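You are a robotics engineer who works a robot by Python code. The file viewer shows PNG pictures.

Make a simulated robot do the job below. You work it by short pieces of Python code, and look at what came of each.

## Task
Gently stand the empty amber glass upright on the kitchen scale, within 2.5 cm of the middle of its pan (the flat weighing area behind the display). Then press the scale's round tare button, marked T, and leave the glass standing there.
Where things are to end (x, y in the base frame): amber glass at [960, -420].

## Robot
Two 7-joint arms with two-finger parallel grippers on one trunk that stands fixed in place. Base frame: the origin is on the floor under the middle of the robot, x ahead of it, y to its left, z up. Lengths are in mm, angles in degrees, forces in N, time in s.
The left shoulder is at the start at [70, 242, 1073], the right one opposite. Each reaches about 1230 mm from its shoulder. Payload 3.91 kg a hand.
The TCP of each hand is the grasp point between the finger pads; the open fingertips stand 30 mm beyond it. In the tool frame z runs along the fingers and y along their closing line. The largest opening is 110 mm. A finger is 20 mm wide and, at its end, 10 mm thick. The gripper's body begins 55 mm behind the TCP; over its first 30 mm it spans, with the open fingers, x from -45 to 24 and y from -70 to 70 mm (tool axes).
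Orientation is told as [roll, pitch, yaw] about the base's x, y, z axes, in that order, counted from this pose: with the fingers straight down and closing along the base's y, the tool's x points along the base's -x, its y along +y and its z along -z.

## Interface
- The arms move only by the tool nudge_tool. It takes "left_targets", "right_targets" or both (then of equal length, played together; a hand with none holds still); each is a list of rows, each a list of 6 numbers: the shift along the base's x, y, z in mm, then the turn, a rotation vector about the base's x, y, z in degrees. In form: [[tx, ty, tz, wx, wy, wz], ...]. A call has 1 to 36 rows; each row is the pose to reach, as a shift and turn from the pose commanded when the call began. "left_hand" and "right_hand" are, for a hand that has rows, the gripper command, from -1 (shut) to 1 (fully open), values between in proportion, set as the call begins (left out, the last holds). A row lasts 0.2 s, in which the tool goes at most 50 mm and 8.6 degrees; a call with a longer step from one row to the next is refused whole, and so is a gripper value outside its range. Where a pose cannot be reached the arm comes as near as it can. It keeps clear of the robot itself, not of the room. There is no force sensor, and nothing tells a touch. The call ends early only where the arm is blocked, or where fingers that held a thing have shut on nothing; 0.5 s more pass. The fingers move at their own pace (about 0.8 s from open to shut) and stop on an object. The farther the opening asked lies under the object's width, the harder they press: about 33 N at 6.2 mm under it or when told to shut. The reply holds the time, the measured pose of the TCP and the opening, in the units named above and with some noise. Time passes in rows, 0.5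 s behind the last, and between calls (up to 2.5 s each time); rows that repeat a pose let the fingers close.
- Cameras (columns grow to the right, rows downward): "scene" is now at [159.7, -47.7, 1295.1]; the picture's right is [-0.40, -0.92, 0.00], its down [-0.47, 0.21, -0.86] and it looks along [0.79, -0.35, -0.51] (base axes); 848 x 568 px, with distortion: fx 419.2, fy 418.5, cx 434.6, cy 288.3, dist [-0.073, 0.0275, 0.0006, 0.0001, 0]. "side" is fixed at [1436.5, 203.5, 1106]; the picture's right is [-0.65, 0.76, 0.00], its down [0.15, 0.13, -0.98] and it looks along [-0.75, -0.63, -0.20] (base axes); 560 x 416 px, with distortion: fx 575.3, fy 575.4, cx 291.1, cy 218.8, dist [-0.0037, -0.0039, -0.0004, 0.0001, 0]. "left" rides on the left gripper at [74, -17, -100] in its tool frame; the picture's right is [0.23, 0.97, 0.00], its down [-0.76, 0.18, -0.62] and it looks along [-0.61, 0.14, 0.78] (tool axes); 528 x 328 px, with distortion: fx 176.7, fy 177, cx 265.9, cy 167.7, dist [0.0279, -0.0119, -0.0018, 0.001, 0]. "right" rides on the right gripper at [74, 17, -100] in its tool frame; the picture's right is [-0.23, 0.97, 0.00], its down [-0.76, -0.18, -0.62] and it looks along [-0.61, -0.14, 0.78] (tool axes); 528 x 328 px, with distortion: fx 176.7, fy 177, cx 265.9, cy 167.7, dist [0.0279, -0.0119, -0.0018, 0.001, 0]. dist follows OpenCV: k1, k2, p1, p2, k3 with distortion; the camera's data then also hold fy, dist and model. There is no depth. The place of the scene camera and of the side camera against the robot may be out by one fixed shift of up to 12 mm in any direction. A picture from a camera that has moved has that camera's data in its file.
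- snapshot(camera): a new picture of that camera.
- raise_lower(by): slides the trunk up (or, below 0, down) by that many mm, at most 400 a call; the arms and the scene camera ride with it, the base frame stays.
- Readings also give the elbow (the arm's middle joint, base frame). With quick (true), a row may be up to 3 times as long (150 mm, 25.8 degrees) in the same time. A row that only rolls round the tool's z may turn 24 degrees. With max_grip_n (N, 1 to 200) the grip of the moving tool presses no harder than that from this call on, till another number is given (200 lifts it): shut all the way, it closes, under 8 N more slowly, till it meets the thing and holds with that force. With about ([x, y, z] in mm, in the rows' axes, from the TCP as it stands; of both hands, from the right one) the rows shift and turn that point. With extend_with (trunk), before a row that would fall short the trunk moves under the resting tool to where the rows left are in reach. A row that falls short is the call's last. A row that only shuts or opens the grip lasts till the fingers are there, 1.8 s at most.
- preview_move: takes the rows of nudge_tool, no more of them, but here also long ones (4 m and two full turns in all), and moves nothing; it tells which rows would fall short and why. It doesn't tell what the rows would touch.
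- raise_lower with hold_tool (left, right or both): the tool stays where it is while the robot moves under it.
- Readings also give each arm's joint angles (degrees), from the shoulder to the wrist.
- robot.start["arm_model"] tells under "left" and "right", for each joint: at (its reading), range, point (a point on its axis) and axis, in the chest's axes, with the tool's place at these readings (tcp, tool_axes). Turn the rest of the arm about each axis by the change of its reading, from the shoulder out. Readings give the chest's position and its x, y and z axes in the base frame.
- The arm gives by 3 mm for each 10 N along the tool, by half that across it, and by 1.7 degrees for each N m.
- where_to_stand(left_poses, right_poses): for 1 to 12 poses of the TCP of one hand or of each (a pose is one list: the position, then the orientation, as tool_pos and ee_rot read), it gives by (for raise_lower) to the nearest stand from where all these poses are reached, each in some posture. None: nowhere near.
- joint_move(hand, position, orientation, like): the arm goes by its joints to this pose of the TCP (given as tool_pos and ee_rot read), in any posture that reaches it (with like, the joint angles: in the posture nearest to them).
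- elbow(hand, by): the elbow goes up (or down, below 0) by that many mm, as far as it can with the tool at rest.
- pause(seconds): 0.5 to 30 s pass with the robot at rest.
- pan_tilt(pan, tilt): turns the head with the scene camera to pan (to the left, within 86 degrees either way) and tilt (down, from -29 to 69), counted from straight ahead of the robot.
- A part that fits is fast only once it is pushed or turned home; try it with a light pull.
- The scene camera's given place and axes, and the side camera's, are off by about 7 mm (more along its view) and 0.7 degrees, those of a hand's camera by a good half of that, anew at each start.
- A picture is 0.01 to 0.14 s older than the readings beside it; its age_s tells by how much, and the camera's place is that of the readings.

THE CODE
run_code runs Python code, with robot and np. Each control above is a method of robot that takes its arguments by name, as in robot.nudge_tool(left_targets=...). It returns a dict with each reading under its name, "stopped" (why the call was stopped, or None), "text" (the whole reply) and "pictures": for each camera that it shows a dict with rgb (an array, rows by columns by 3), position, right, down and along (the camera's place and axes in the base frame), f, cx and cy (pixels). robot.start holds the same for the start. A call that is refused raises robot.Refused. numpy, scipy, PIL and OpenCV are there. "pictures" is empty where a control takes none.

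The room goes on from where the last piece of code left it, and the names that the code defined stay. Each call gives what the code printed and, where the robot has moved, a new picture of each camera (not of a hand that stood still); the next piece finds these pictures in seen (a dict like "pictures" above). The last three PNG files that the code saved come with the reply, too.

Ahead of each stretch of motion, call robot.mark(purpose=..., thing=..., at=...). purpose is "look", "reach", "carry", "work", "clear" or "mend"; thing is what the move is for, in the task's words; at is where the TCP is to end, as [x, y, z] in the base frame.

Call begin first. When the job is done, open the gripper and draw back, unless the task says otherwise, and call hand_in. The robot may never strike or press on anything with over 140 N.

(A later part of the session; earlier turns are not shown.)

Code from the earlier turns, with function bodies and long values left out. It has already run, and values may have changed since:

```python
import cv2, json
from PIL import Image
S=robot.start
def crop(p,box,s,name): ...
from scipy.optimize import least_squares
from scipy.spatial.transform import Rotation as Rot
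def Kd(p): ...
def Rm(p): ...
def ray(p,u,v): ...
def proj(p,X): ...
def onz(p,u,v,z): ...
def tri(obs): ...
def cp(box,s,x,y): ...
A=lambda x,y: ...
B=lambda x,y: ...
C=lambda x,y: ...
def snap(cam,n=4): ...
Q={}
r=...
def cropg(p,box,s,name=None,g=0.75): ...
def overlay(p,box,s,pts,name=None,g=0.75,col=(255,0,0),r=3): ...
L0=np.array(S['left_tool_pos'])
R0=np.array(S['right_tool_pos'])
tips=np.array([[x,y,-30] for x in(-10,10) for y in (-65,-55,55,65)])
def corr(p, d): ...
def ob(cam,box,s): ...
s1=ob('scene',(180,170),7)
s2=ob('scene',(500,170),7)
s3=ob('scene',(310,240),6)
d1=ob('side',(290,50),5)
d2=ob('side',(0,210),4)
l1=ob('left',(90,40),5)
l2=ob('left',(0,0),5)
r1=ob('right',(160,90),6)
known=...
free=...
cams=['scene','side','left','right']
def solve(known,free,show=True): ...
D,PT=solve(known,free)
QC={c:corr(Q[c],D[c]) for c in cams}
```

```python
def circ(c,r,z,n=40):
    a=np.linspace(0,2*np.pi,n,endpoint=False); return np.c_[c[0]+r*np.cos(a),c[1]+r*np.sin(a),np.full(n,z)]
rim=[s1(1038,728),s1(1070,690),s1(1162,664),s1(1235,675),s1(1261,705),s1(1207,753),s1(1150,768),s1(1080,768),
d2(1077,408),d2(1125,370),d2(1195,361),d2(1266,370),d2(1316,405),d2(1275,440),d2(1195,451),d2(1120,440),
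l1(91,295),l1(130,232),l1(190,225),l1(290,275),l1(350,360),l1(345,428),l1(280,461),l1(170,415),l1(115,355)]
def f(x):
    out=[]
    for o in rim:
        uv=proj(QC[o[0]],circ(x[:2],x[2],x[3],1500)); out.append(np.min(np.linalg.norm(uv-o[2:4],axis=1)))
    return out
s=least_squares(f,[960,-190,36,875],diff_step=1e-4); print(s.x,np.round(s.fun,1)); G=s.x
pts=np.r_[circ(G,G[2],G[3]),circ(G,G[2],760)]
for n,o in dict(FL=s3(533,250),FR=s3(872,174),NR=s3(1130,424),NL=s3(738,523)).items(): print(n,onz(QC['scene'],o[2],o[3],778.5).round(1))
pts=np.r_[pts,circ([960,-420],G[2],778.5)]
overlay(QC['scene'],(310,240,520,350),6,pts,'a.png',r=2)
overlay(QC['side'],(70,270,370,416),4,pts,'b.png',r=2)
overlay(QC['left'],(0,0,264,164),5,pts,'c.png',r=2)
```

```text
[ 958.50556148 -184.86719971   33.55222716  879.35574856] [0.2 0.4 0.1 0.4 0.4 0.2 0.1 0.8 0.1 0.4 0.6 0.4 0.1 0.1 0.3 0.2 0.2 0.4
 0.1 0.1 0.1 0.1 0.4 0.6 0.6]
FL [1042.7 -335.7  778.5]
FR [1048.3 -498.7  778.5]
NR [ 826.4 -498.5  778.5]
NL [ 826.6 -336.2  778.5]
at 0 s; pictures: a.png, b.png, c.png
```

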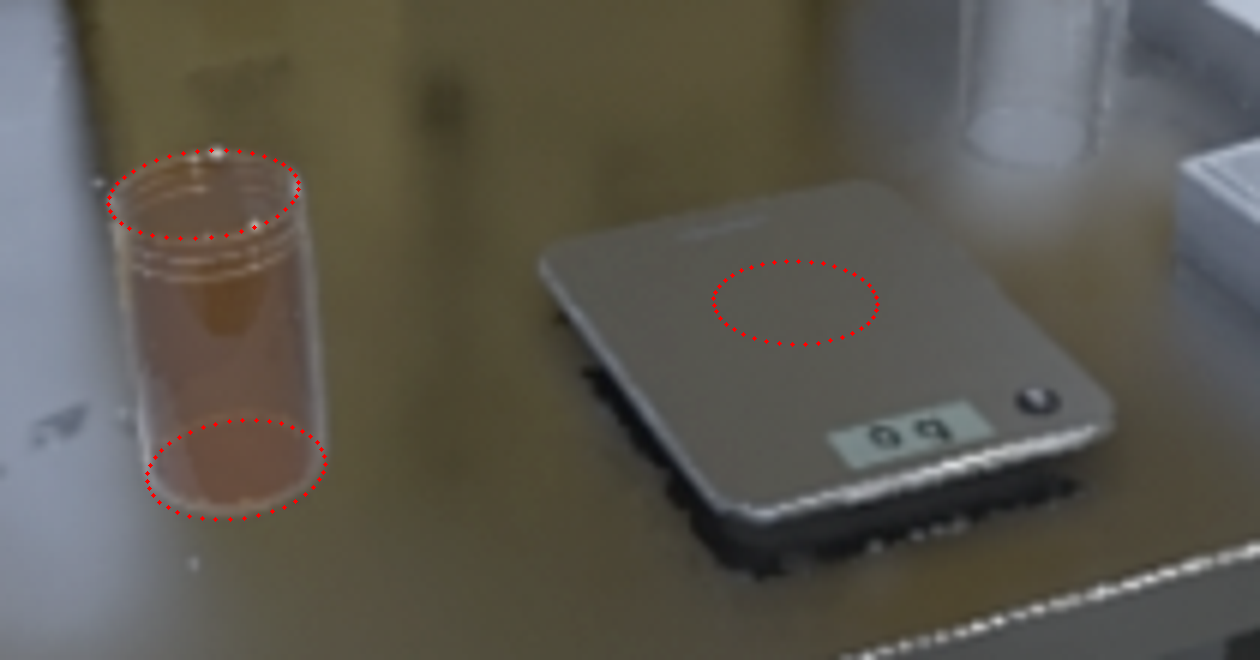

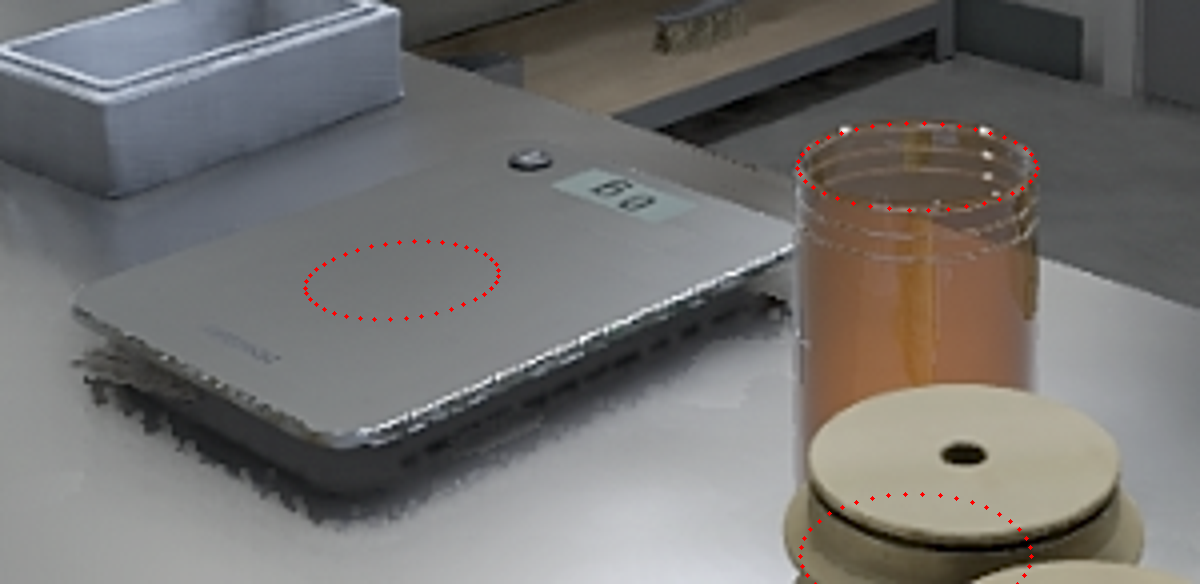

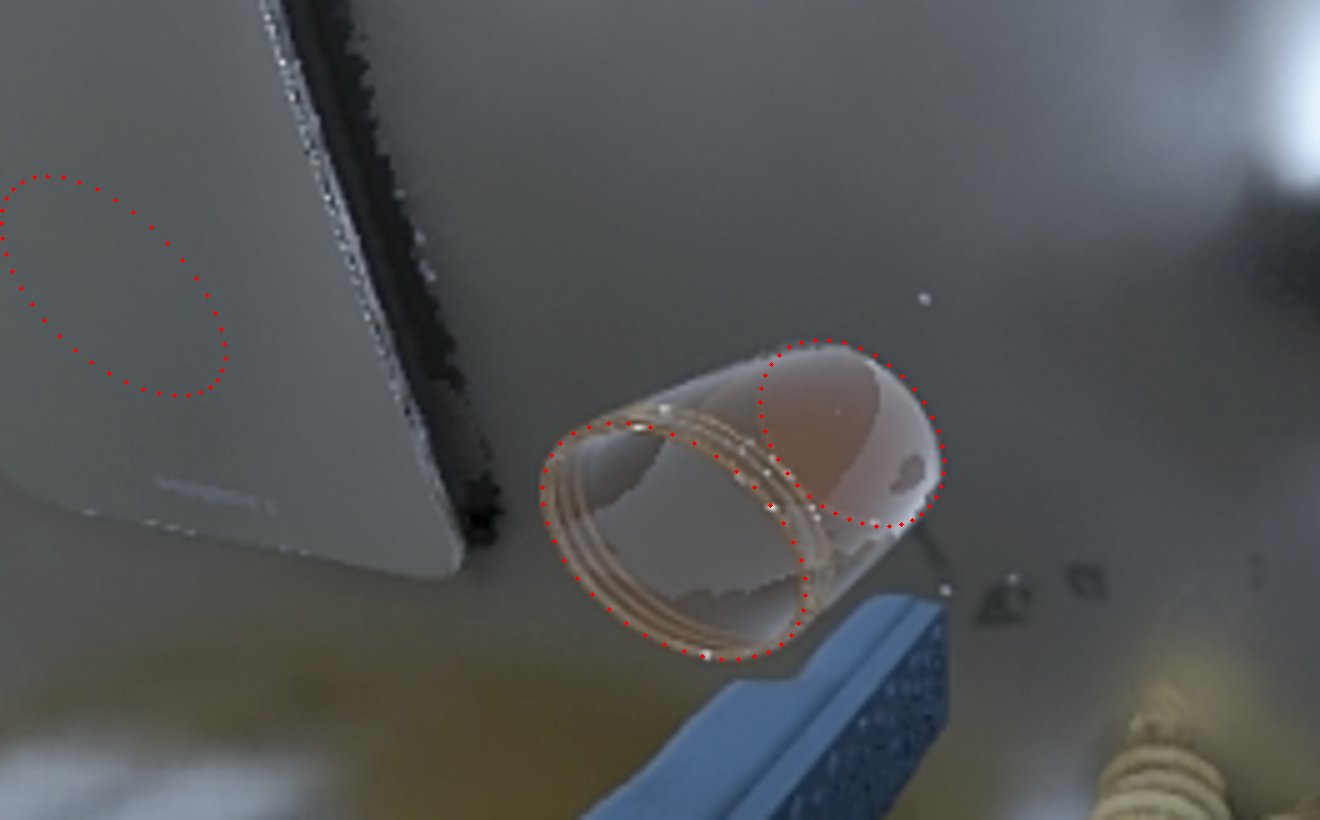

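```python
from math import comb
def bez(ctrl,n=400):
    c=np.array(ctrl,float);t=np.linspace(0,1,n)[:,None];k=len(c)-1
    return sum(comb(k,i)*t**i*(1-t)**(k-i)*c[i] for i in range(k+1))
def timed(path,n,ease=None):
    s=np.r_[0,np.cumsum(np.linalg.norm(np.diff(path[:,:3],axis=0),axis=1))]
    t=np.arange(1,n+1)/n; u=(3*t**2-2*t**3) if ease is None else ease(t)
    return np.array([np.interp(u*s[-1],s,path[:,j]) for j in range(path.shape[1])]).T
def rows(pts,start):
    pts=np.array(pts,float); r=np.zeros((len(pts),6)); r[:,:3]=pts[:,:3]-start
    if pts.shape[1]==6: r[:,3:]=pts[:,3:]
    return r.round(2).tolist()
cmd=R0.copy()
grasp=np.array([958.5,-185,846.])
path=np.r_[bez([cmd,[760,-300,1050],[958.5,-185,1040],[958.5,-185,925]]),bez([[958.5,-185,925],grasp])[1:]]
pts=timed(path,22)
print(pts.round(0), np.linalg.norm(np.diff(pts,axis=0),axis=1).max())
print(robot.preview_move(right_targets=rows(np.r_[pts,[[958.5,-185,900],[960,-420,900],[960,-420,864],[960,-420,950],[853.5,-474,930],[853.5,-474,808]]],cmd))['text'])
```

```text
[[ 531. -451. 1086.]
 [ 540. -445. 1084.]
 [ 555. -436. 1082.]
 [ 574. -423. 1079.]
 [ 598. -408. 1076.]
 [ 625. -390. 1072.]
 [ 656. -370. 1068.]
 [ 689. -350. 1063.]
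 [ 723. -328. 1057.]
 [ 759. -305. 1051.]
 [ 796. -283. 1044.]
 [ 832. -260. 1035.]
 [ 868. -239. 1023.]
 [ 901. -219. 1009.]
 [ 930. -202.  989.]
 [ 950. -190.  962.]
 [ 958. -185.  930.]
 [ 958. -185.  902.]
 [ 958. -185.  879.]
 [ 958. -185.  861.]
 [ 958. -185.  850.]
 [ 958. -185.  846.]] 43.609811559294826
right hand would fall short: row 15, 16, 17, 18, 19, 20, 21, 22, 23, 24 (row 15: joint 1, 2 at its end (1 is at the shoulder); short by 27.0 mm and 0.0 degrees; another posture of the arm reaches the last pose; with extend_with the robot looks for a place from which the rows are in reach)
at 0 s; pictures: scene, side
```

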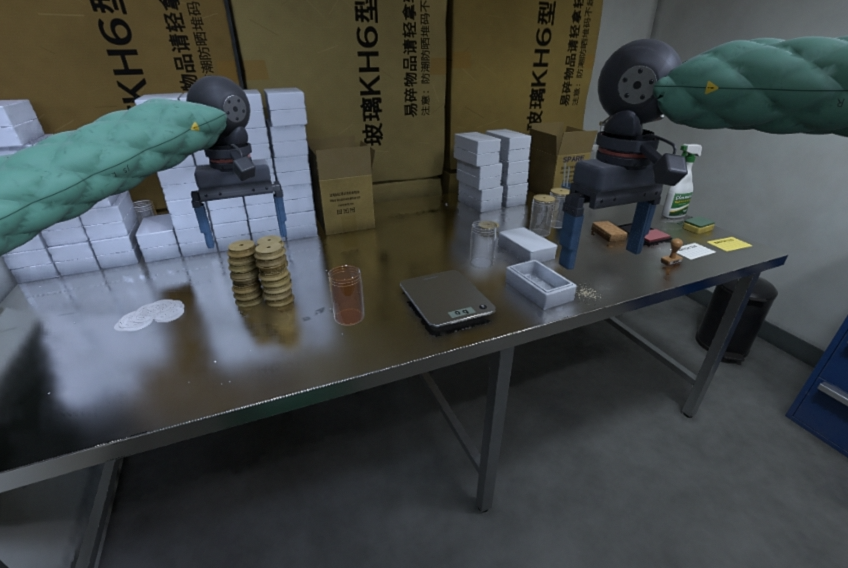

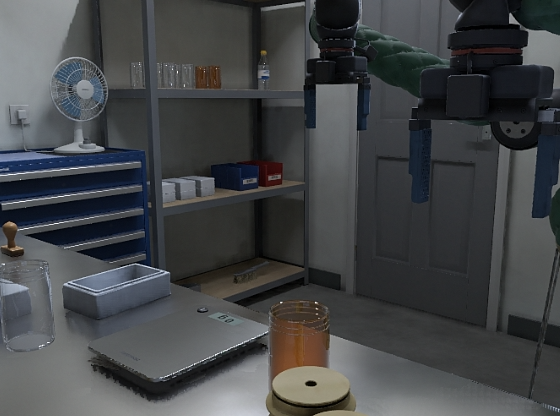

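```python
AM=S['arm_model']; CP=np.array(S['chest position']); CA=np.array(S['chest axes'])
def fk(h,q):
    m=AM[h]; R=np.eye(3); t=np.zeros(3); js=[]
    for i in range(7):
        p=np.array(m['point'][i]); a=np.array(m['axis'][i]); a=a/np.linalg.norm(a)
        js.append(R@p+t)
        Ri=Rot.from_rotvec(a*np.radians(q[i]-m['at'][i])).as_matrix()
        t=t+R@(p-Ri@p); R=R@Ri
    tcp=R@np.array(m['tcp'])+t; ax=R@np.array(m['tool_axes']).T
    return CP+CA.T@tcp, CA.T@ax, CP+np.array(js)@CA
print(fk('right',AM['right']['at']))
def pv(pts,**k):
    return robot.preview_move(right_targets=rows(pts,cmd),**k)['text']
for name,ctrl in {
 'low':[cmd,[600,-400,900],[800,-260,930],[958.5,-185,940]],
 'straight':[cmd,[958.5,-185,940]],
 'y first':[cmd,[560,-200,960],[958.5,-185,940]],
 'lowfront':[cmd,[560,-300,846],[750,-185,846],[958.5,-185,846]],
 'x first':[cmd,[900,-453,950],[958.5,-185,940]]}.items():
    print(name,pv(np.r_[timed(bez(ctrl),20),[grasp]]))
print(robot.where_to_stand(right_poses=[[958.5,-185,846,0,0,0],[960,-420,864,0,0,0],[853.5,-474,808,0,0,0]])['text'])
```

```text
(array([ 518.95322, -449.49766, 1093.60536]), array([[-1.00004194e+00,  4.75400000e-05,  7.90050000e-03],
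       [ 5.60800000e-05,  1.00002076e+00, -2.70398000e-03],
       [-7.90154000e-03, -2.69914000e-03, -9.99962640e-01]]), array([[  70.58504, -155.01826, 1072.0605 ],
       [  70.57028, -241.71928, 1072.06572],
       [  71.85874, -392.52446, 1131.8468 ],
       [ 110.47836, -740.6416 , 1280.24332],
       [ 255.30624, -664.61508, 1292.35764],
       [ 517.38744, -449.04302, 1283.63662],
       [ 517.81438, -449.1562 , 1228.62786]]))
low right hand would fall short: row 16, 17, 18, 19, 20, 21 (row 16: joint 1, 2 at its end (1 is at the shoulder); short by 11.0 mm and 0.0 degrees; another posture of the arm reaches the last pose; with extend_with the robot looks for a place from which the rows are in reach)
straight right hand would fall short: row 16, 17, 18, 19, 20, 21 (row 16: joint 1, 2 at its end (1 is at the shoulder); short by 11.0 mm and 0.0 degrees; another posture of the arm reaches the last pose; with extend_with the robot looks for a place from which the rows are in reach)
y first right hand would fall short: row 16, 17, 18, 19, 20, 21 (row 16: joint 1, 2 at its end (1 is at the shoulder); short by 19.0 mm and 0.0 degrees; another posture of the arm reaches the last pose; with extend_with the robot looks for a place from which the rows are in reach)
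lowfront right hand would fall short: row 15, 16, 17, 18, 19, 20, 21 (row 15: joint 1, 2 at its end (1 is at the shoulder); short by 17.0 mm and 0.0 degrees; another posture of the arm reaches the last pose; with extend_with the robot looks for a place from which the rows are in reach)
x first right hand would fall short: row 16, 17, 18, 19, 20, 21 (row 16: joint 1, 2 at its end (1 is at the shoulder); short by 22.0 mm and 0.0 degrees; another posture of the arm reaches the last pose; with extend_with the robot looks for a place from which the rows are in reach)
by: 0.0
at 0 s; pictures: scene, side
```

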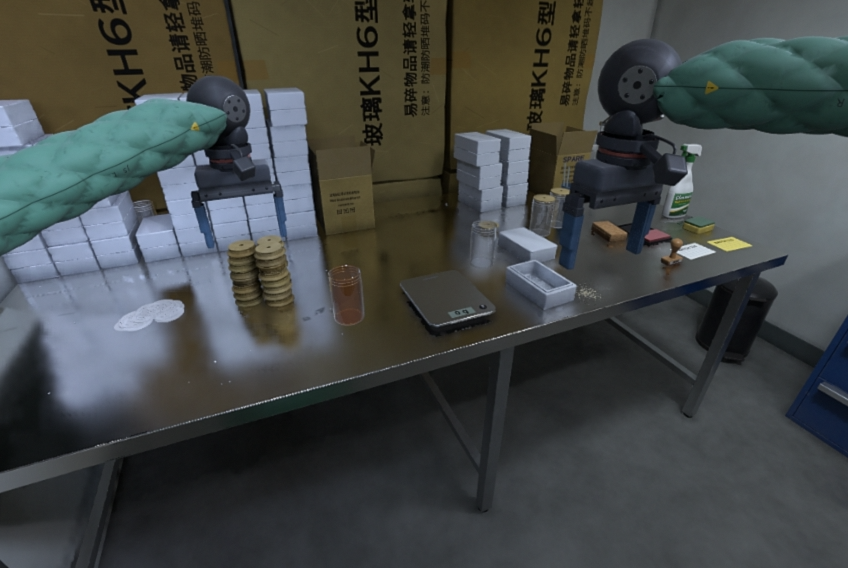

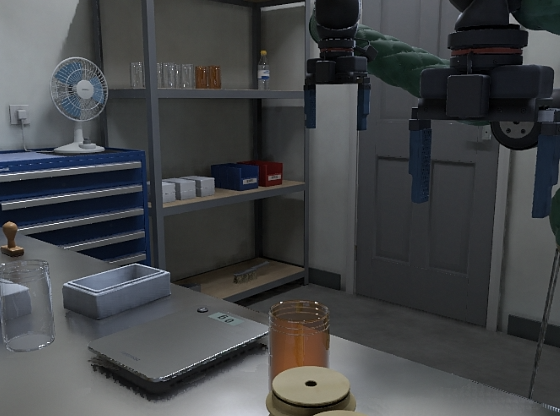

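```python
q0=np.array(AM['right']['at']); off=R0-fk('right',q0)[0]; Rd=fk('right',q0)[1]
rng=np.array(AM['right']['range'])
def ik(p,R,qi,ez):
    def f(q):
        t,a,js=fk('right',q)
        return np.r_[t+off-p,300*Rot.from_matrix(a@R.T).as_rotvec(),0.2*(js[3][2]-ez)]
    s=least_squares(f,qi,bounds=(rng[:,0],rng[:,1])); return s.x,s.cost
for ez in [1000,1060,1120,1180,1240]:
    q,c=ik([958.5,-185,940],Rd,[90,30,-80,70,-80,90,-120],ez) 
    q2,c2=ik([958.5,-185,940],Rd,[90,30,80,70,-80,90,-120],ez)
    if c2<c+1e-6: q,c=q2,c2
    print(ez,q.round(0),round(c,2),fk('right',q)[2][3].round(0))
    for t in np.linspace(0,1,7):
        p,a,js=fk('right',q0+t*(q-q0)); print('   ',(p+off).round(0),a[:,2].round(2),js[3].round(0))
for th in [15,20,25,30]:
    p6=np.c_[pts,np.zeros(22),-th*np.clip(np.arange(1,23)/14,0,1),np.zeros(22)]
    ext=[[*x,0,-th,0] for x in [[958.5,-185,900],[960,-420,900],[960,-420,864],[960,-420,950],[853.5,-474,930],[853.5,-474,808]]]
    print(th,pv(np.r_[p6,ext]))
```

```text
1000 [  80.   28.  -64.   73. -106.  107. -140.] 0.0 [ 559. -465. 1000.]
    [ 528. -453. 1086.] [ 0.01 -0.   -1.  ] [ 110. -741. 1280.]
    [ 567. -555. 1052.] [ 0.09  0.14 -0.99] [  91. -777. 1152.]
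    [ 624. -599.  980.] [ 0.11  0.27 -0.96] [ 132. -779. 1028.]
    [ 710. -568.  907.] [ 0.08  0.35 -0.93] [ 224. -744.  938.]
    [ 810. -471.  869.] [ 0.01  0.35 -0.94] [ 345. -676.  900.]
    [ 899. -333.  881.] [-0.03  0.23 -0.97] [ 467. -581.  923.]
    [ 959. -185.  940.] [ 0.01 -0.   -1.  ] [ 559. -465. 1000.]
1060 [  88.   30.  -78.   73.  -95.   99. -138.] 0.0 [ 556. -482. 1060.]
    [ 528. -453. 1086.] [ 0.01 -0.   -1.  ] [ 110. -741. 1280.]
    [ 565. -552. 1046.] [ 0.08  0.18 -0.98] [  89. -777. 1155.]
    [ 625. -586.  970.] [ 0.09  0.32 -0.94] [ 131. -779. 1035.]
    [ 713. -544.  898.] [ 0.05  0.41 -0.91] [ 227. -747.  952.]
    [ 811. -440.  864.] [-0.02  0.4  -0.92] [ 351. -682.  927.]
    [ 897. -309.  879.] [-0.06  0.26 -0.96] [ 471. -592.  967.]
    [ 958. -185.  940.] [ 0.01 -0.   -1.  ] [ 556. -482. 1060.]
1120 [  96.   31.  -93.   73.  -86.   91. -138.] 0.0 [ 552. -486. 1120.]
    [ 528. -453. 1086.] [ 0.01 -0.   -1.  ] [ 110. -741. 1280.]
    [ 564. -548. 1039.] [ 0.07  0.21 -0.98] [  87. -777. 1154.]
    [ 626. -571.  957.] [ 0.08  0.38 -0.92] [ 133. -779. 1036.]
    [ 717. -516.  886.] [ 0.02  0.48 -0.88] [ 235. -746.  961.]
    [ 813. -404.  856.] [-0.06  0.45 -0.89] [ 362. -682.  950.]
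    [ 894. -281.  874.] [-0.09  0.29 -0.95] [ 478. -593. 1008.]
    [ 959. -185.  940.] [ 0.01 -0.   -1.  ] [ 552. -486. 1120.]
1180 [ 104.   29. -107.   73.  -76.   84. -139.] 0.0 [ 547. -477. 1180.]
    [ 528. -453. 1086.] [ 0.01 -0.   -1.  ] [ 110. -741. 1280.]
    [ 563. -543. 1030.] [ 0.06  0.25 -0.97] [  86. -778. 1151.]
    [ 629. -553.  943.] [ 0.06  0.45 -0.89] [ 137. -778. 1033.]
    [ 721. -480.  872.] [-0.01  0.55 -0.84] [ 247. -743.  965.]
    [ 814. -360.  845.] [-0.1   0.51 -0.85] [ 378. -676.  970.]
    [ 890. -247.  865.] [-0.12  0.32 -0.94] [ 490. -585. 1049.]
    [ 959. -185.  940.] [ 0.01 -0.   -1.  ] [ 547. -477. 1180.]
1240 [ 112.   26. -122.   73.  -65.   76. -142.] 0.0 [ 541. -453. 1240.]
    [ 528. -453. 1086.] [ 0.01 -0.   -1.  ] [ 110. -741. 1280.]
    [ 563. -537. 1020.] [ 0.05  0.3  -0.95] [  86. -779. 1145.]
    [ 632. -529.  925.] [ 0.03  0.53 -0.85] [ 145. -777. 1025.]
    [ 725. -435.  855.] [-0.06  0.63 -0.78] [ 266. -736.  964.]
    [ 811. -305.  831.] [-0.16  0.57 -0.81] [ 402. -663.  988.]
    [ 883. -207.  851.] [-0.16  0.35 -0.92] [ 505. -565. 1090.]
    [ 959. -185.  940.] [ 0.01 -0.   -1.  ] [ 541. -453. 1240.]
15 right hand would fall short: row 16, 17, 18, 19, 20, 21, 22, 23, 24 (row 16: joint 1, 2 at its end (1 is at the shoulder); short by 19.0 mm and 0.0 degrees; another posture of the arm reaches the last pose; with extend_with the robot looks for a place from which the rows are in reach)
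20 right hand would fall short: row 16, 17, 18, 19, 20, 21, 22, 23 (row 16: joint 1, 2 at its end (1 is at the shoulder); short by 6.0 mm and 0.0 degrees; another posture of the arm reaches the last pose; with extend_with the robot looks for a place from which the rows are in reach)
25 right hand would fall short: row 17, 18, 19, 20, 21, 22, 23 (row 17: joint 1, 2 at its end (1 is at the shoulder); short by 20.0 mm and 0.0 degrees; another posture of the arm reaches the last pose; with extend_with the robot looks for a place from which the rows are in reach)
30 right hand would fall short: row 18, 19, 20, 21, 22, 23 (row 18: joint 1, 2 at its end (1 is at the shoulder); short by 29.0 mm and 0.0 degrees; another posture of the arm reaches the last pose; with extend_with the robot looks for a place from which the rows are in reach)
at 0 s; pictures: scene, side
```

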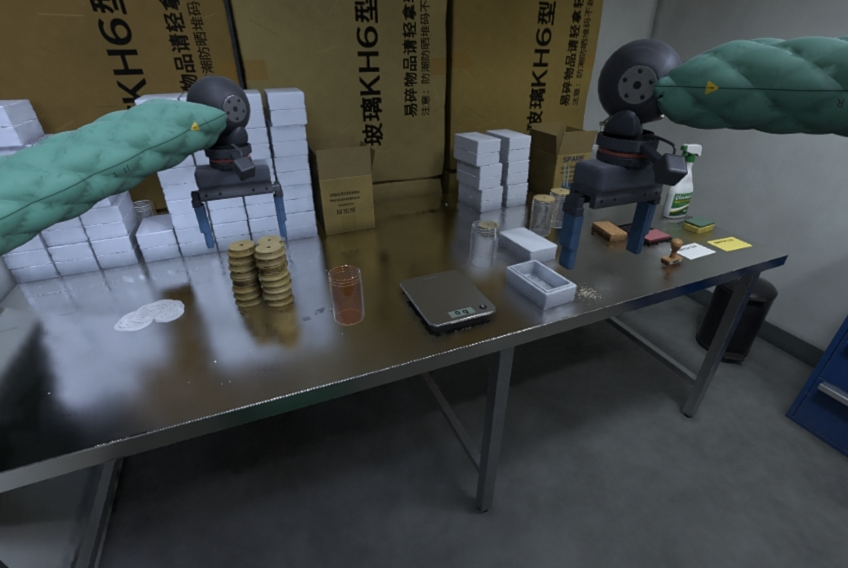

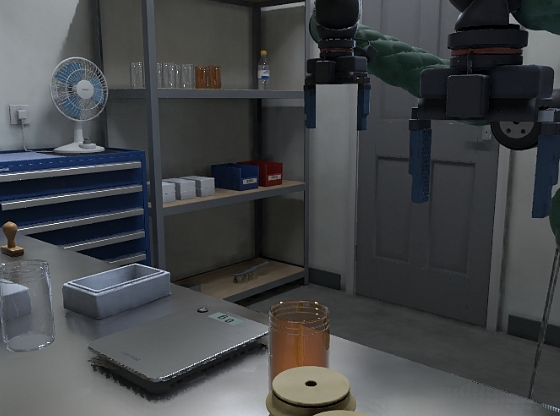

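```python
for p in [[958.5,-185,970],[920,-215,960],[880,-230,950],[850,-240,950],[800,-270,960],[750,-300,970],[700,-330,980]]:
  for ez in [950,1000,1050]:
    q,c=ik(p,Rd,[80,40,-70,80,-90,100,-135],ez)
    tr=np.array([fk('right',q0+t*(q-q0))[0]+off for t in np.linspace(0,1,31)])
    u=(np.array(p)-R0);u/=np.linalg.norm(u); dev=np.linalg.norm(np.cross(tr-R0,u),axis=1).max()
    print(p,ez,q.round(0),round(c,1),'sink',round(p[2]-tr[:,2].min()),'dev',round(dev),'len',round(np.linalg.norm(np.diff(tr,axis=0),axis=1).sum()/np.linalg.norm(p-R0),2))
```

```text
[958.5, -185, 970] 950 [  75.   24.  -51.   72. -115.  115. -142.] 5.9 sink 83 dev 254 len 1.61
[958.5, -185, 970] 1000 [  80.   27.  -60.   72. -108.  111. -140.] 0.0 sink 84 dev 246 len 1.58
[958.5, -185, 970] 1050 [  86.   29.  -72.   72.  -99.  104. -139.] 0.0 sink 87 dev 235 len 1.55
[920, -215, 960] 950 [  73.   30.  -52.   80. -112.  115. -139.] 0.7 sink 65 dev 228 len 1.59
[920, -215, 960] 1000 [  79.   33.  -62.   80. -104.  109. -137.] 0.0 sink 66 dev 219 len 1.56
[920, -215, 960] 1050 [  86.   35.  -74.   80.  -96.  103. -136.] 0.0 sink 68 dev 210 len 1.53
[880, -230, 950] 950 [  72.   34.  -53.   88. -108.  114. -136.] 0.0 sink 51 dev 205 len 1.57
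[880, -230, 950] 1000 [  79.   38.  -65.   88. -101.  108. -134.] 0.0 sink 51 dev 197 len 1.54
[880, -230, 950] 1050 [  86.   40.  -76.   88.  -94.  101. -133.] 0.0 sink 52 dev 190 len 1.51
[850, -240, 950] 950 [  71.   38.  -54.   93. -105.  114. -133.] 0.0 sink 44 dev 190 len 1.57
[850, -240, 950] 1000 [  78.   41.  -65.   93.  -99.  108. -132.] 0.0 sink 44 dev 183 len 1.54
[850, -240, 950] 1050 [  86.   43.  -76.   93.  -93.  101. -131.] 0.0 sink 45 dev 176 len 1.51
[800, -270, 960] 950 [  70.   43.  -52.  100. -102.  115. -130.] 0.0 sink 36 dev 165 len 1.58
[800, -270, 960] 1000 [  77.   46.  -63.  100.  -96.  109. -129.] 0.0 sink 35 dev 160 len 1.56
[800, -270, 960] 1050 [  85.   48.  -74.  100.  -91.  102. -129.] 0.0 sink 36 dev 155 len 1.54
[750, -300, 970] 950 [  69.   49.  -51.  107.  -98.  115. -128.] 1.5 sink 28 dev 142 len 1.62
[750, -300, 970] 1000 [  76.   52.  -60.  107.  -94.  110. -128.] 0.0 sink 28 dev 139 len 1.6
[750, -300, 970] 1050 [  84.   54.  -72.  107.  -90.  103. -127.] 0.0 sink 29 dev 136 len 1.59
[700, -330, 980] 950 [  67.   55.  -49.  114.  -94.  115. -127.] 5.2 sink 21 dev 121 len 1.68
[700, -330, 980] 1000 [  73.   57.  -57.  113.  -91.  111. -127.] 0.0 sink 21 dev 120 len 1.67
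[700, -330, 980] 1050 [  83.   60.  -70.  113.  -88.  104. -127.] 0.0 sink 22 dev 118 len 1.67
at 0 s; pictures: none, as the robot has not moved
```

```python
robot.mark(purpose='reach',thing='amber glass',at=grasp.tolist())
r=robot.joint_move(hand='right',position=[850,-235,950],orientation=[0,0,0],like=[86,43,-76,93,-93,101,-131])
print(r['text'])
```

```text
t: 7.0
left_tool_pos: [898.9, -12.1, 1039.2]
left_ee_rot: [0.1, 0.1, 0.0]
left_finger_gap: 109.9
left_joint angles: [93.9, 18.3, -77.2, 75.3, -90.5, 104.1, -122.7]
left_elbow: [594.7, 377.3, 1112.9]
right_tool_pos: [850.1, -233.5, 950.1]
right_ee_rot: [0.1, 0.1, -0.3]
right_finger_gap: 110.1
right_joint angles: [85.5, 42.5, -75.1, 93.0, -93.2, 101.6, -130.2]
right_elbow: [492.5, -579.1, 1049.4]
trunk travel left (down, up): [-518.0, 422.0]
chest position: [12.7, -1.6, 1071.1]
chest axes: [[0.9999, 0.0001, -0.0116], [0.0, 1.0, 0.0018], [0.0116, -0.0018, 0.9999]]
head pan, tilt: [-23.7, 30.4]
at 7 s; pictures: scene, right, side
```

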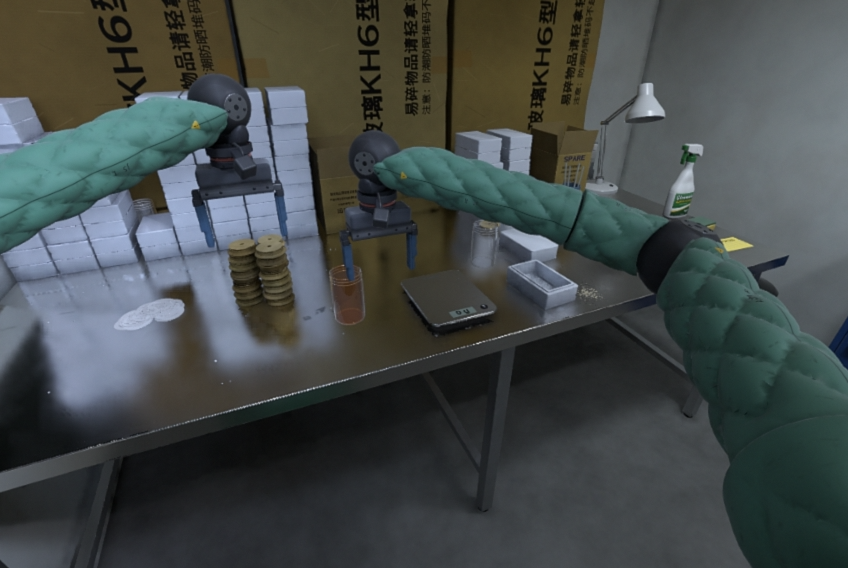

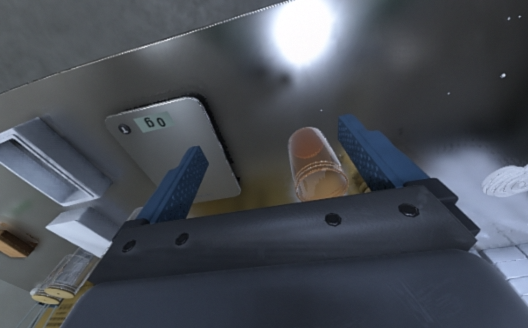

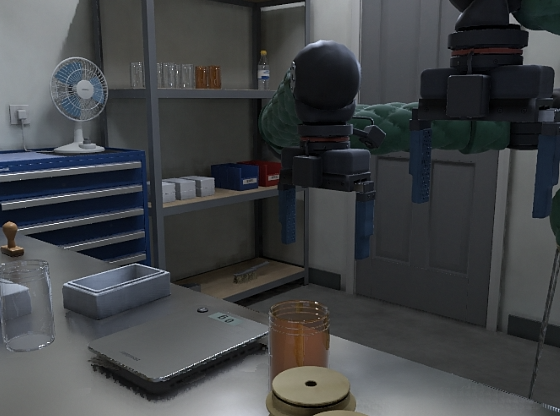

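```python
H1,_=snap('right'); H1c=corr(H1,D['right'])
pts3=np.r_[circ(G,G[2],G[3]),circ(G,G[2],760),[PT[k] for k in ['button','dNL','dFL','dFR','dNR','speck']],circ([960,-420],G[2],778.5)]
overlay(H1c,(90,80,370,220),5,pts3,'a.png',r=2)
cropg(H1c,(100,100,180,150),14,'b.png')
cmd=np.array([850,-235,950.])
path=np.r_[bez([cmd,[900,-195,950],[958.5,-185,955],[958.5,-185,895]]),bez([[958.5,-185,895],grasp])[1:]]
pts=timed(path,12); print(pts.round(0))
print(pv(np.r_[pts,[[958.5,-185,900],[960,-420,900],[960,-420,864],[960,-420,950],[853.5,-474,930],[853.5,-474,808]]]))
```

```text
[[ 853. -233.  950.]
 [ 862. -226.  950.]
 [ 876. -217.  950.]
 [ 894. -207.  950.]
 [ 915. -198.  947.]
 [ 937. -190.  939.]
 [ 954. -186.  921.]
 [ 958. -185.  898.]
 [ 958. -185.  877.]
 [ 958. -185.  861.]
 [ 958. -185.  850.]
 [ 958. -185.  846.]]
every row is in reach
at 7 s; pictures: scene, side, a.png, b.png
```

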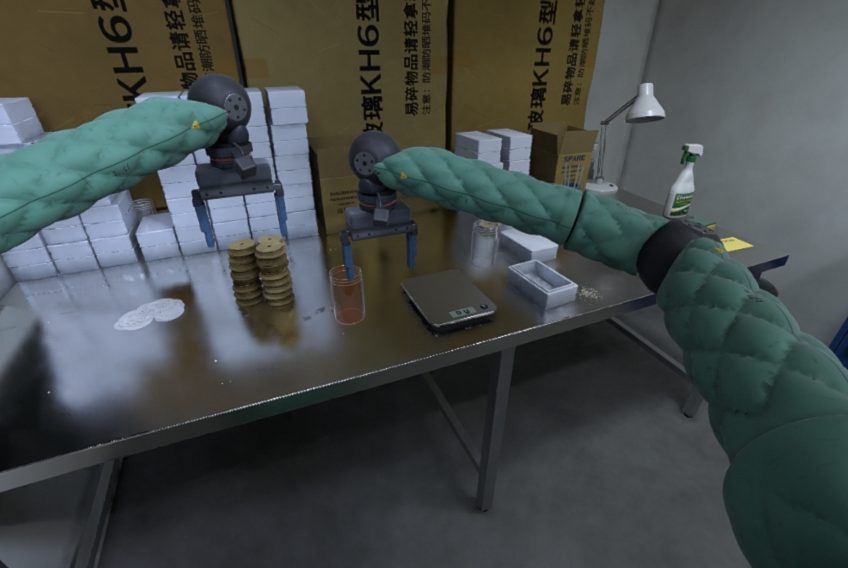

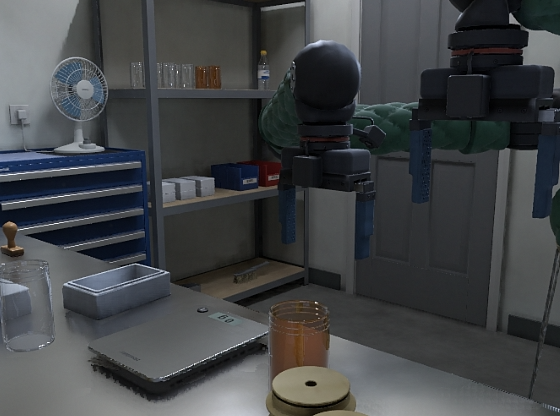

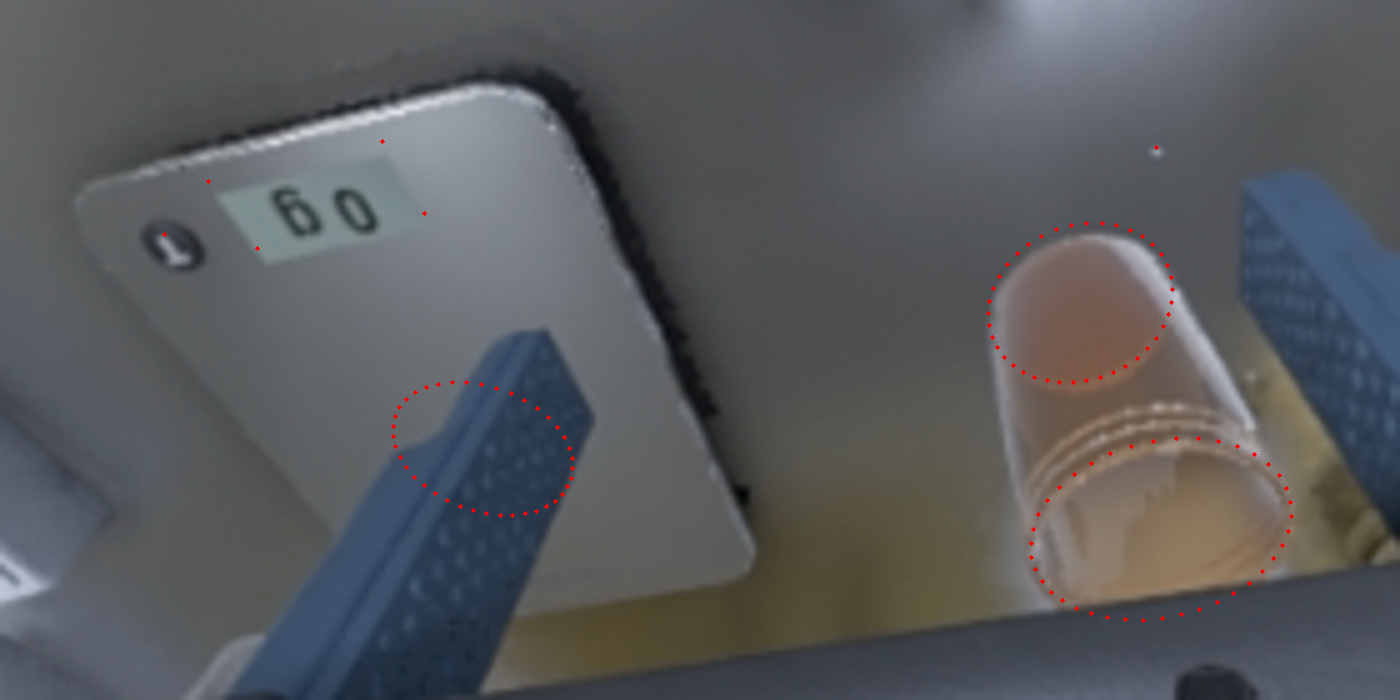

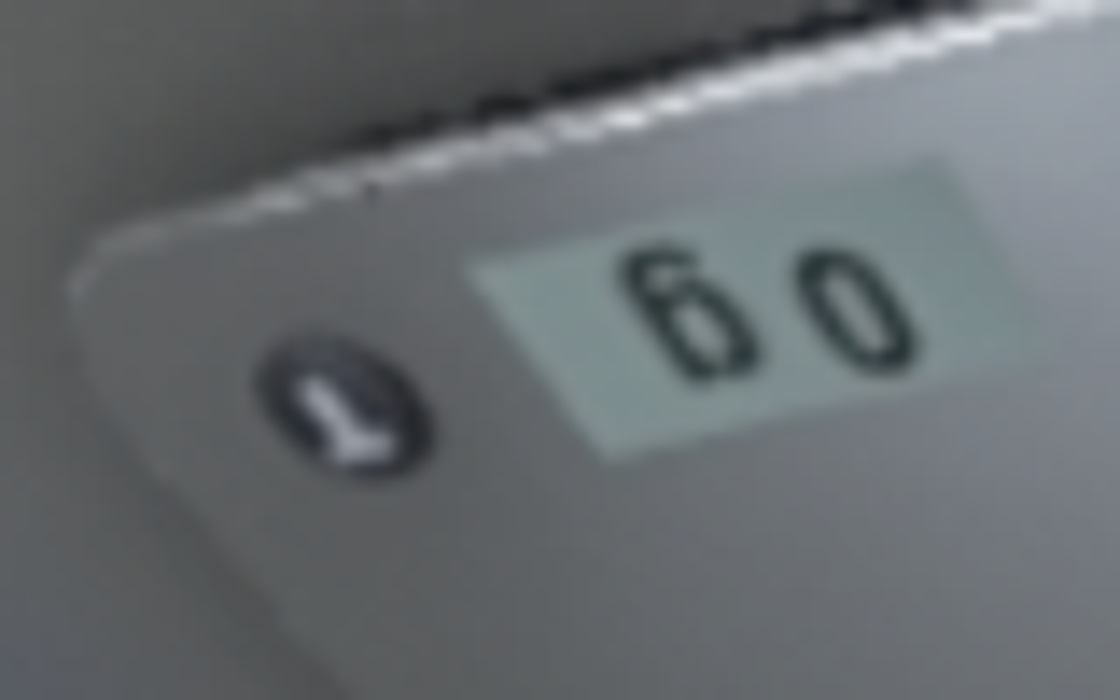

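```python
def obp(cam,p,box,s): return lambda x,y,sg=0.6:(cam,p,*cp(box,s,x,y),sg)
h1=obp('right',H1,(100,100),14); h2=obp('right',H1,(90,80),5)
free['button'].append(h1(343,410)); free['dNR'].append(h1(465,264)); free['dFR'].append(h1(608,466)); free['dNL'].append(h1(940,153)); free['dFL'].append(h1(1058,353)); free['speck'].append(h2(1157,152))
D,PT=solve(known,free)
for c in cams: print(c,D[c].round(2))
QC={c:corr(Q[c],D[c]) for c in cams}
s=least_squares(f,[960,-190,36,875],diff_step=1e-4); print(s.x); G=s.x
H1c=corr(H1,D['right'])
pts3=np.r_[circ(G,G[2],G[3]),circ(G,G[2],760),[PT[k] for k in ['button','dNL','dFL','dFR','dNR','speck']],circ([960,-420],G[2],778.5)]
overlay(H1c,(90,80,370,220),5,pts3,'a.png',r=2)
R1=np.array(r['right_tool_pos'])
SD1,_=snap('side'); SC1,_=snap('scene')
overlay(corr(SD1,D['side']),(250,170,400,350),6,np.r_[R1+tips,pts3],'b.png',r=2)
overlay(corr(SC1,D['scene']),(310,220,510,340),7,np.r_[R1+tips,pts3],'c.png',r=2)
```

```text
known scene [0.1 0.2]
known scene [-0.4  0. ]
known scene [0.5 0.1]
known scene [0.3 0.3]
known scene [-0.8 -0.5]
known side [ 1.2 -0.6]
known side [-1.4 -0.3]
known side [ 0.6 -0. ]
known side [0. 0.]
known left [-0.1  0.1]
known left [0.3 0.1]
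known left [ 0.4 -0.2]
known left [-0.4 -0.4]
known right [ 0.  -0.2]
known right [0.7 1. ]
known right [ 0.  -0.5]
known right [-0.7  0.3]
button [ 857.1 -475.6  778.6] [1.1 1.4 1.4] [[-0.1, 0.2], [0.0, 0.1], [0.1, 0.4], [-0.1, 0.0]]
dNL [ 845.3 -390.8  777.3] [1.  1.1 1.3] [[0.1, -0.2], [0.0, 0.1], [-0.1, 0.2], [0.1, -0.2]]
dFL [ 869.  -390.6  777.8] [1.  1.2 1.4] [[-0.5, 0.2], [-0.5, -0.4], [-0.1, -0.3], [0.1, -0.3]]
dFR [ 869.6 -450.8  777.2] [1.1 1.4 1.4] [[-0.7, -0.0], [-0.8, -0.2], [0.3, -0.2], [-0.2, -0.7]]
dNR [ 845.1 -451.   776.6] [1.  1.3 1.4] [[0.0, -0.2], [0.1, 0.3], [-0.0, 0.5], [-0.1, -0.1]]
logo [1033.1 -419.4  778.1] [1.6 2.3 2. ] [[-0.1, -0.1], [-0.1, -0.1], [0.1, -0.3]]
hole [1115.3  -46.9  899. ] [1.7 1.  1.2] [[0.5, -0.0], [0.3, 0.2], [-0.3, 0.5]]
boxNL [ 810.8 -617.2  801.7] [1.4 1.7 1.6] [[0.2, 0.3], [0.0, 0.0], [0.1, 0.5]]
boxNLb [ 811.3 -618.   760. ] [1.5 1.9 1.7] [[0.1, -0.2], [0.1, 0.1], [0.1, 0.0]]
boxFL [ 966.4 -606.9  801.8] [1.5 2.2 1.9] [[0.1, -0.2], [0.1, 0.1]]
boxNR [ 816.  -712.4  804. ] [7.3 6.6 6.2] [[0.4, 0.3], [0.5, 0.6]]
stamp [  871.7 -1128.7   822.1] [2.1 4.6 2.7] [[0.0, -0.1], [0.0, 0.1]]
spot1 [997.6 -94.  759.3] [2.8 1.3 3.1] [[0.2, -0.1], [0.2, -0.0]]
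speck [ 905.6 -155.9  761.2] [1.3 0.9 1.9] [[-0.3, -0.1], [-0.1, 0.1], [-0.2, -0.2]]
scene [-4.75 -2.63 -8.23 -0.71 -0.27  0.24]
side [ 2.46 -9.23 -4.57  0.46  0.07 -0.11]
left [ 4.62 -5.96  6.7   0.2  -0.12  0.21]
right [-0.79 -0.74  5.86  0.45 -0.08  0.08]
[ 960.83751387 -186.07066857   33.87365064  878.3832894 ]
at 7 s; pictures: a.png, b.png, c.png
```

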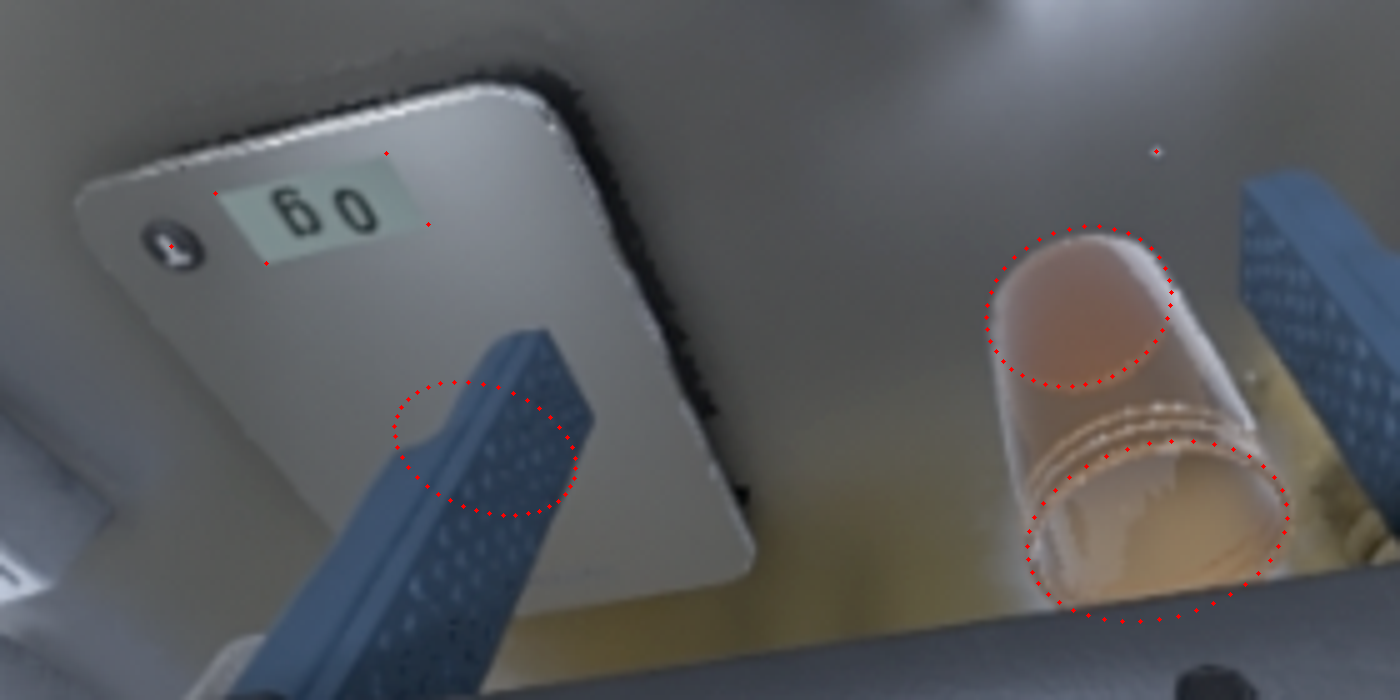

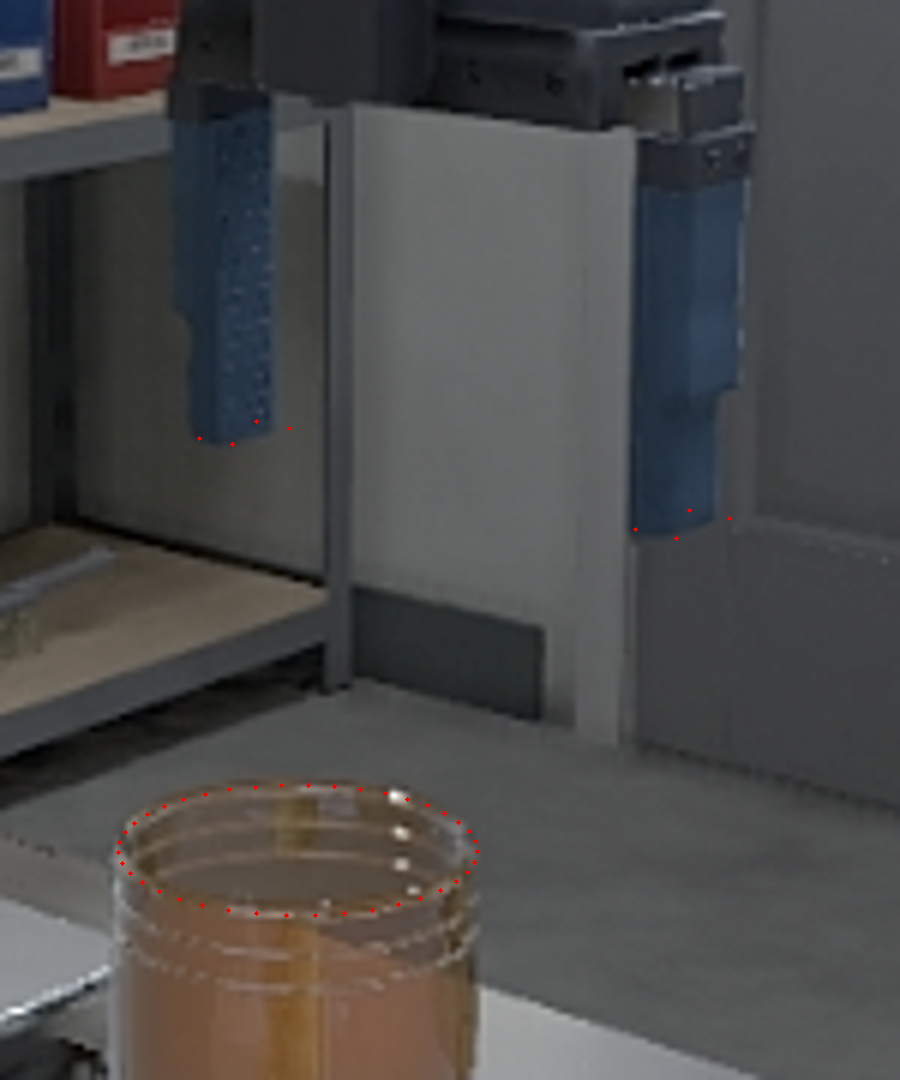

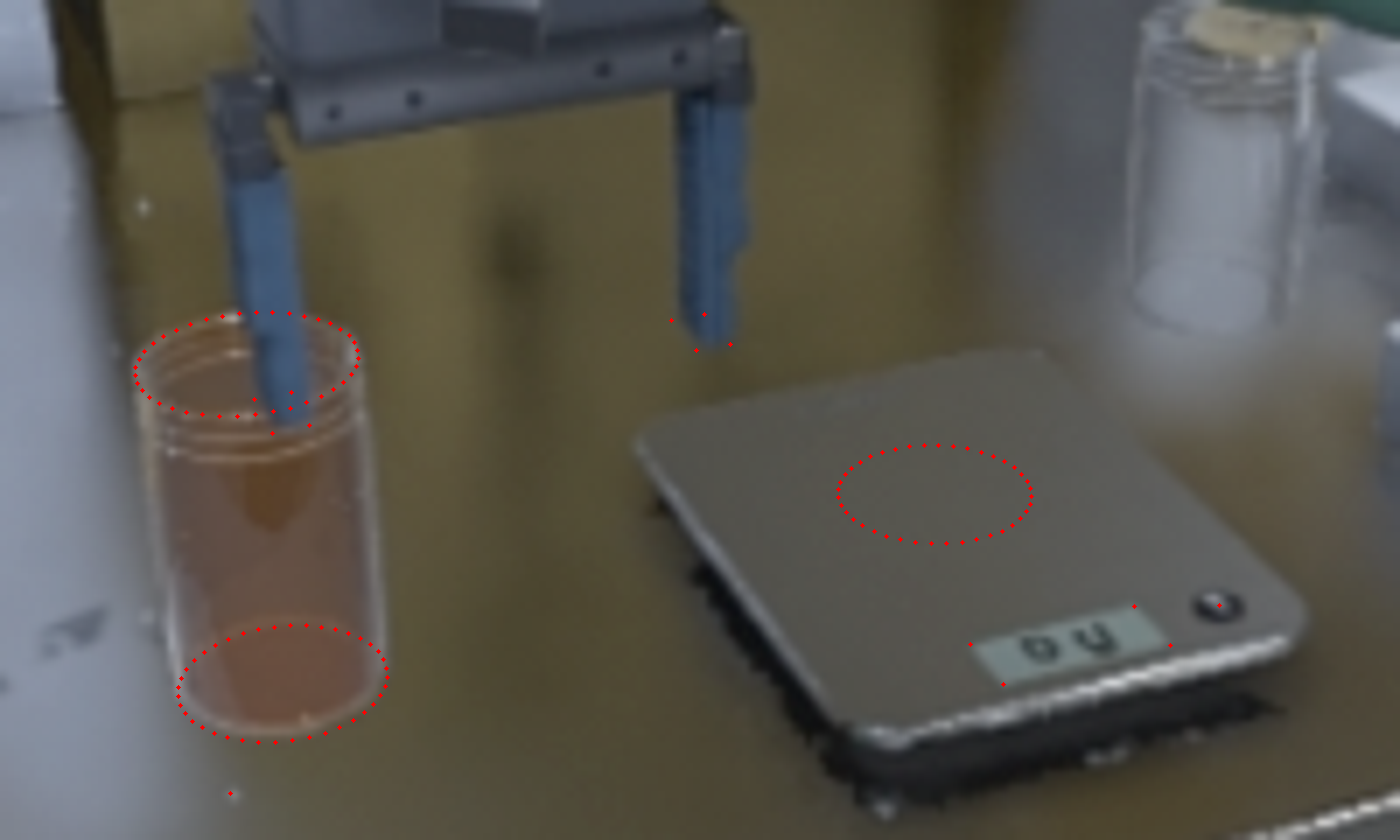

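```python
cmd=np.array([850,-234.3,950.]); grasp=np.array([960.3,-185.7,846.])
def go(pts,**k):
    global cmd,r
    r=robot.nudge_tool(right_targets=rows(pts,cmd),**k); cmd=np.array(pts[-1][:3],float)
    print({a:r[a] for a in ['t','stopped','right_tool_pos','right_ee_rot','right_finger_gap','right_joint angles','left_tool_pos']}); return r
robot.mark(purpose='reach',thing='amber glass',at=grasp.tolist())
gx,gy=grasp[:2]
path=np.r_[bez([cmd,[900,-195,950],[gx,gy,955],[gx,gy,895]]),bez([[gx,gy,895],grasp])[1:]]
_=go(timed(path,12))
```

```text
{'t': 10.2, 'stopped': None, 'right_tool_pos': [958.9, -186.2, 846.9], 'right_ee_rot': [0.1, 0.1, -0.3], 'right_finger_gap': 110.1, 'right_joint angles': [82.0, 30.7, -78.8, 73.2, -99.0, 94.4, -138.3], 'left_tool_pos': [898.9, -12.3, 1039.2]}
at 10 s; pictures: scene, right, side
```

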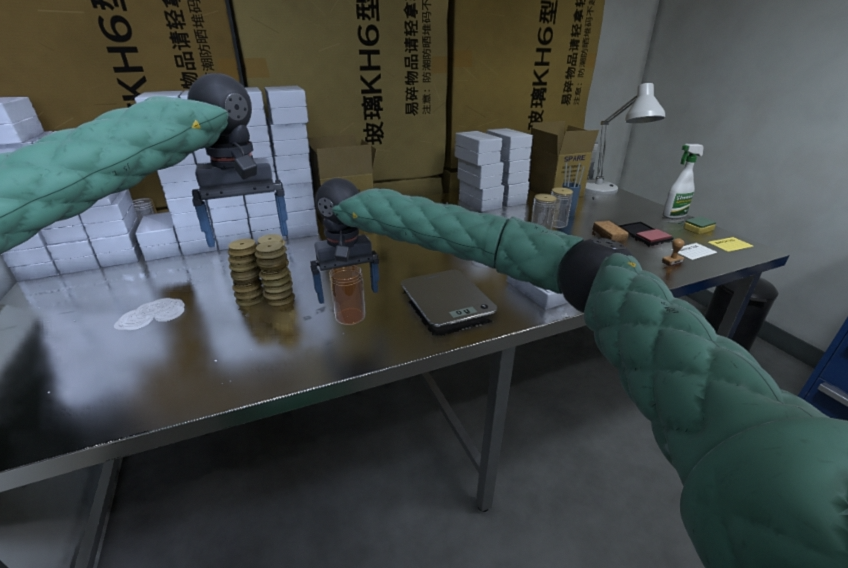

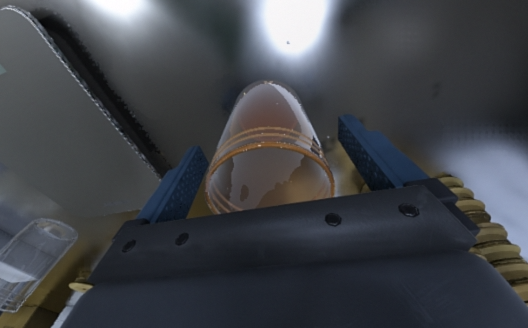

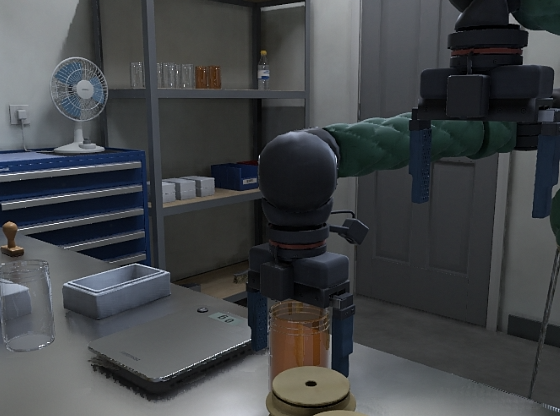

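```python
H2,_=snap('right'); H2c=corr(H2,D['right']); print(H2['position'])
overlay(H2c,(170,60,380,230),6,np.r_[circ(G,G[2],G[3]),circ(G,G[2],760)],'a.png',r=2)
SD2,_=snap('side'); R2=np.array(r['right_tool_pos'])
overlay(corr(SD2,D['side']),(220,270,380,400),7,np.r_[R2+tips,pts3],'b.png',r=2)
```

```text
[ 885.8 -167.7  947. ]
at 10 s; pictures: a.png, b.png
```

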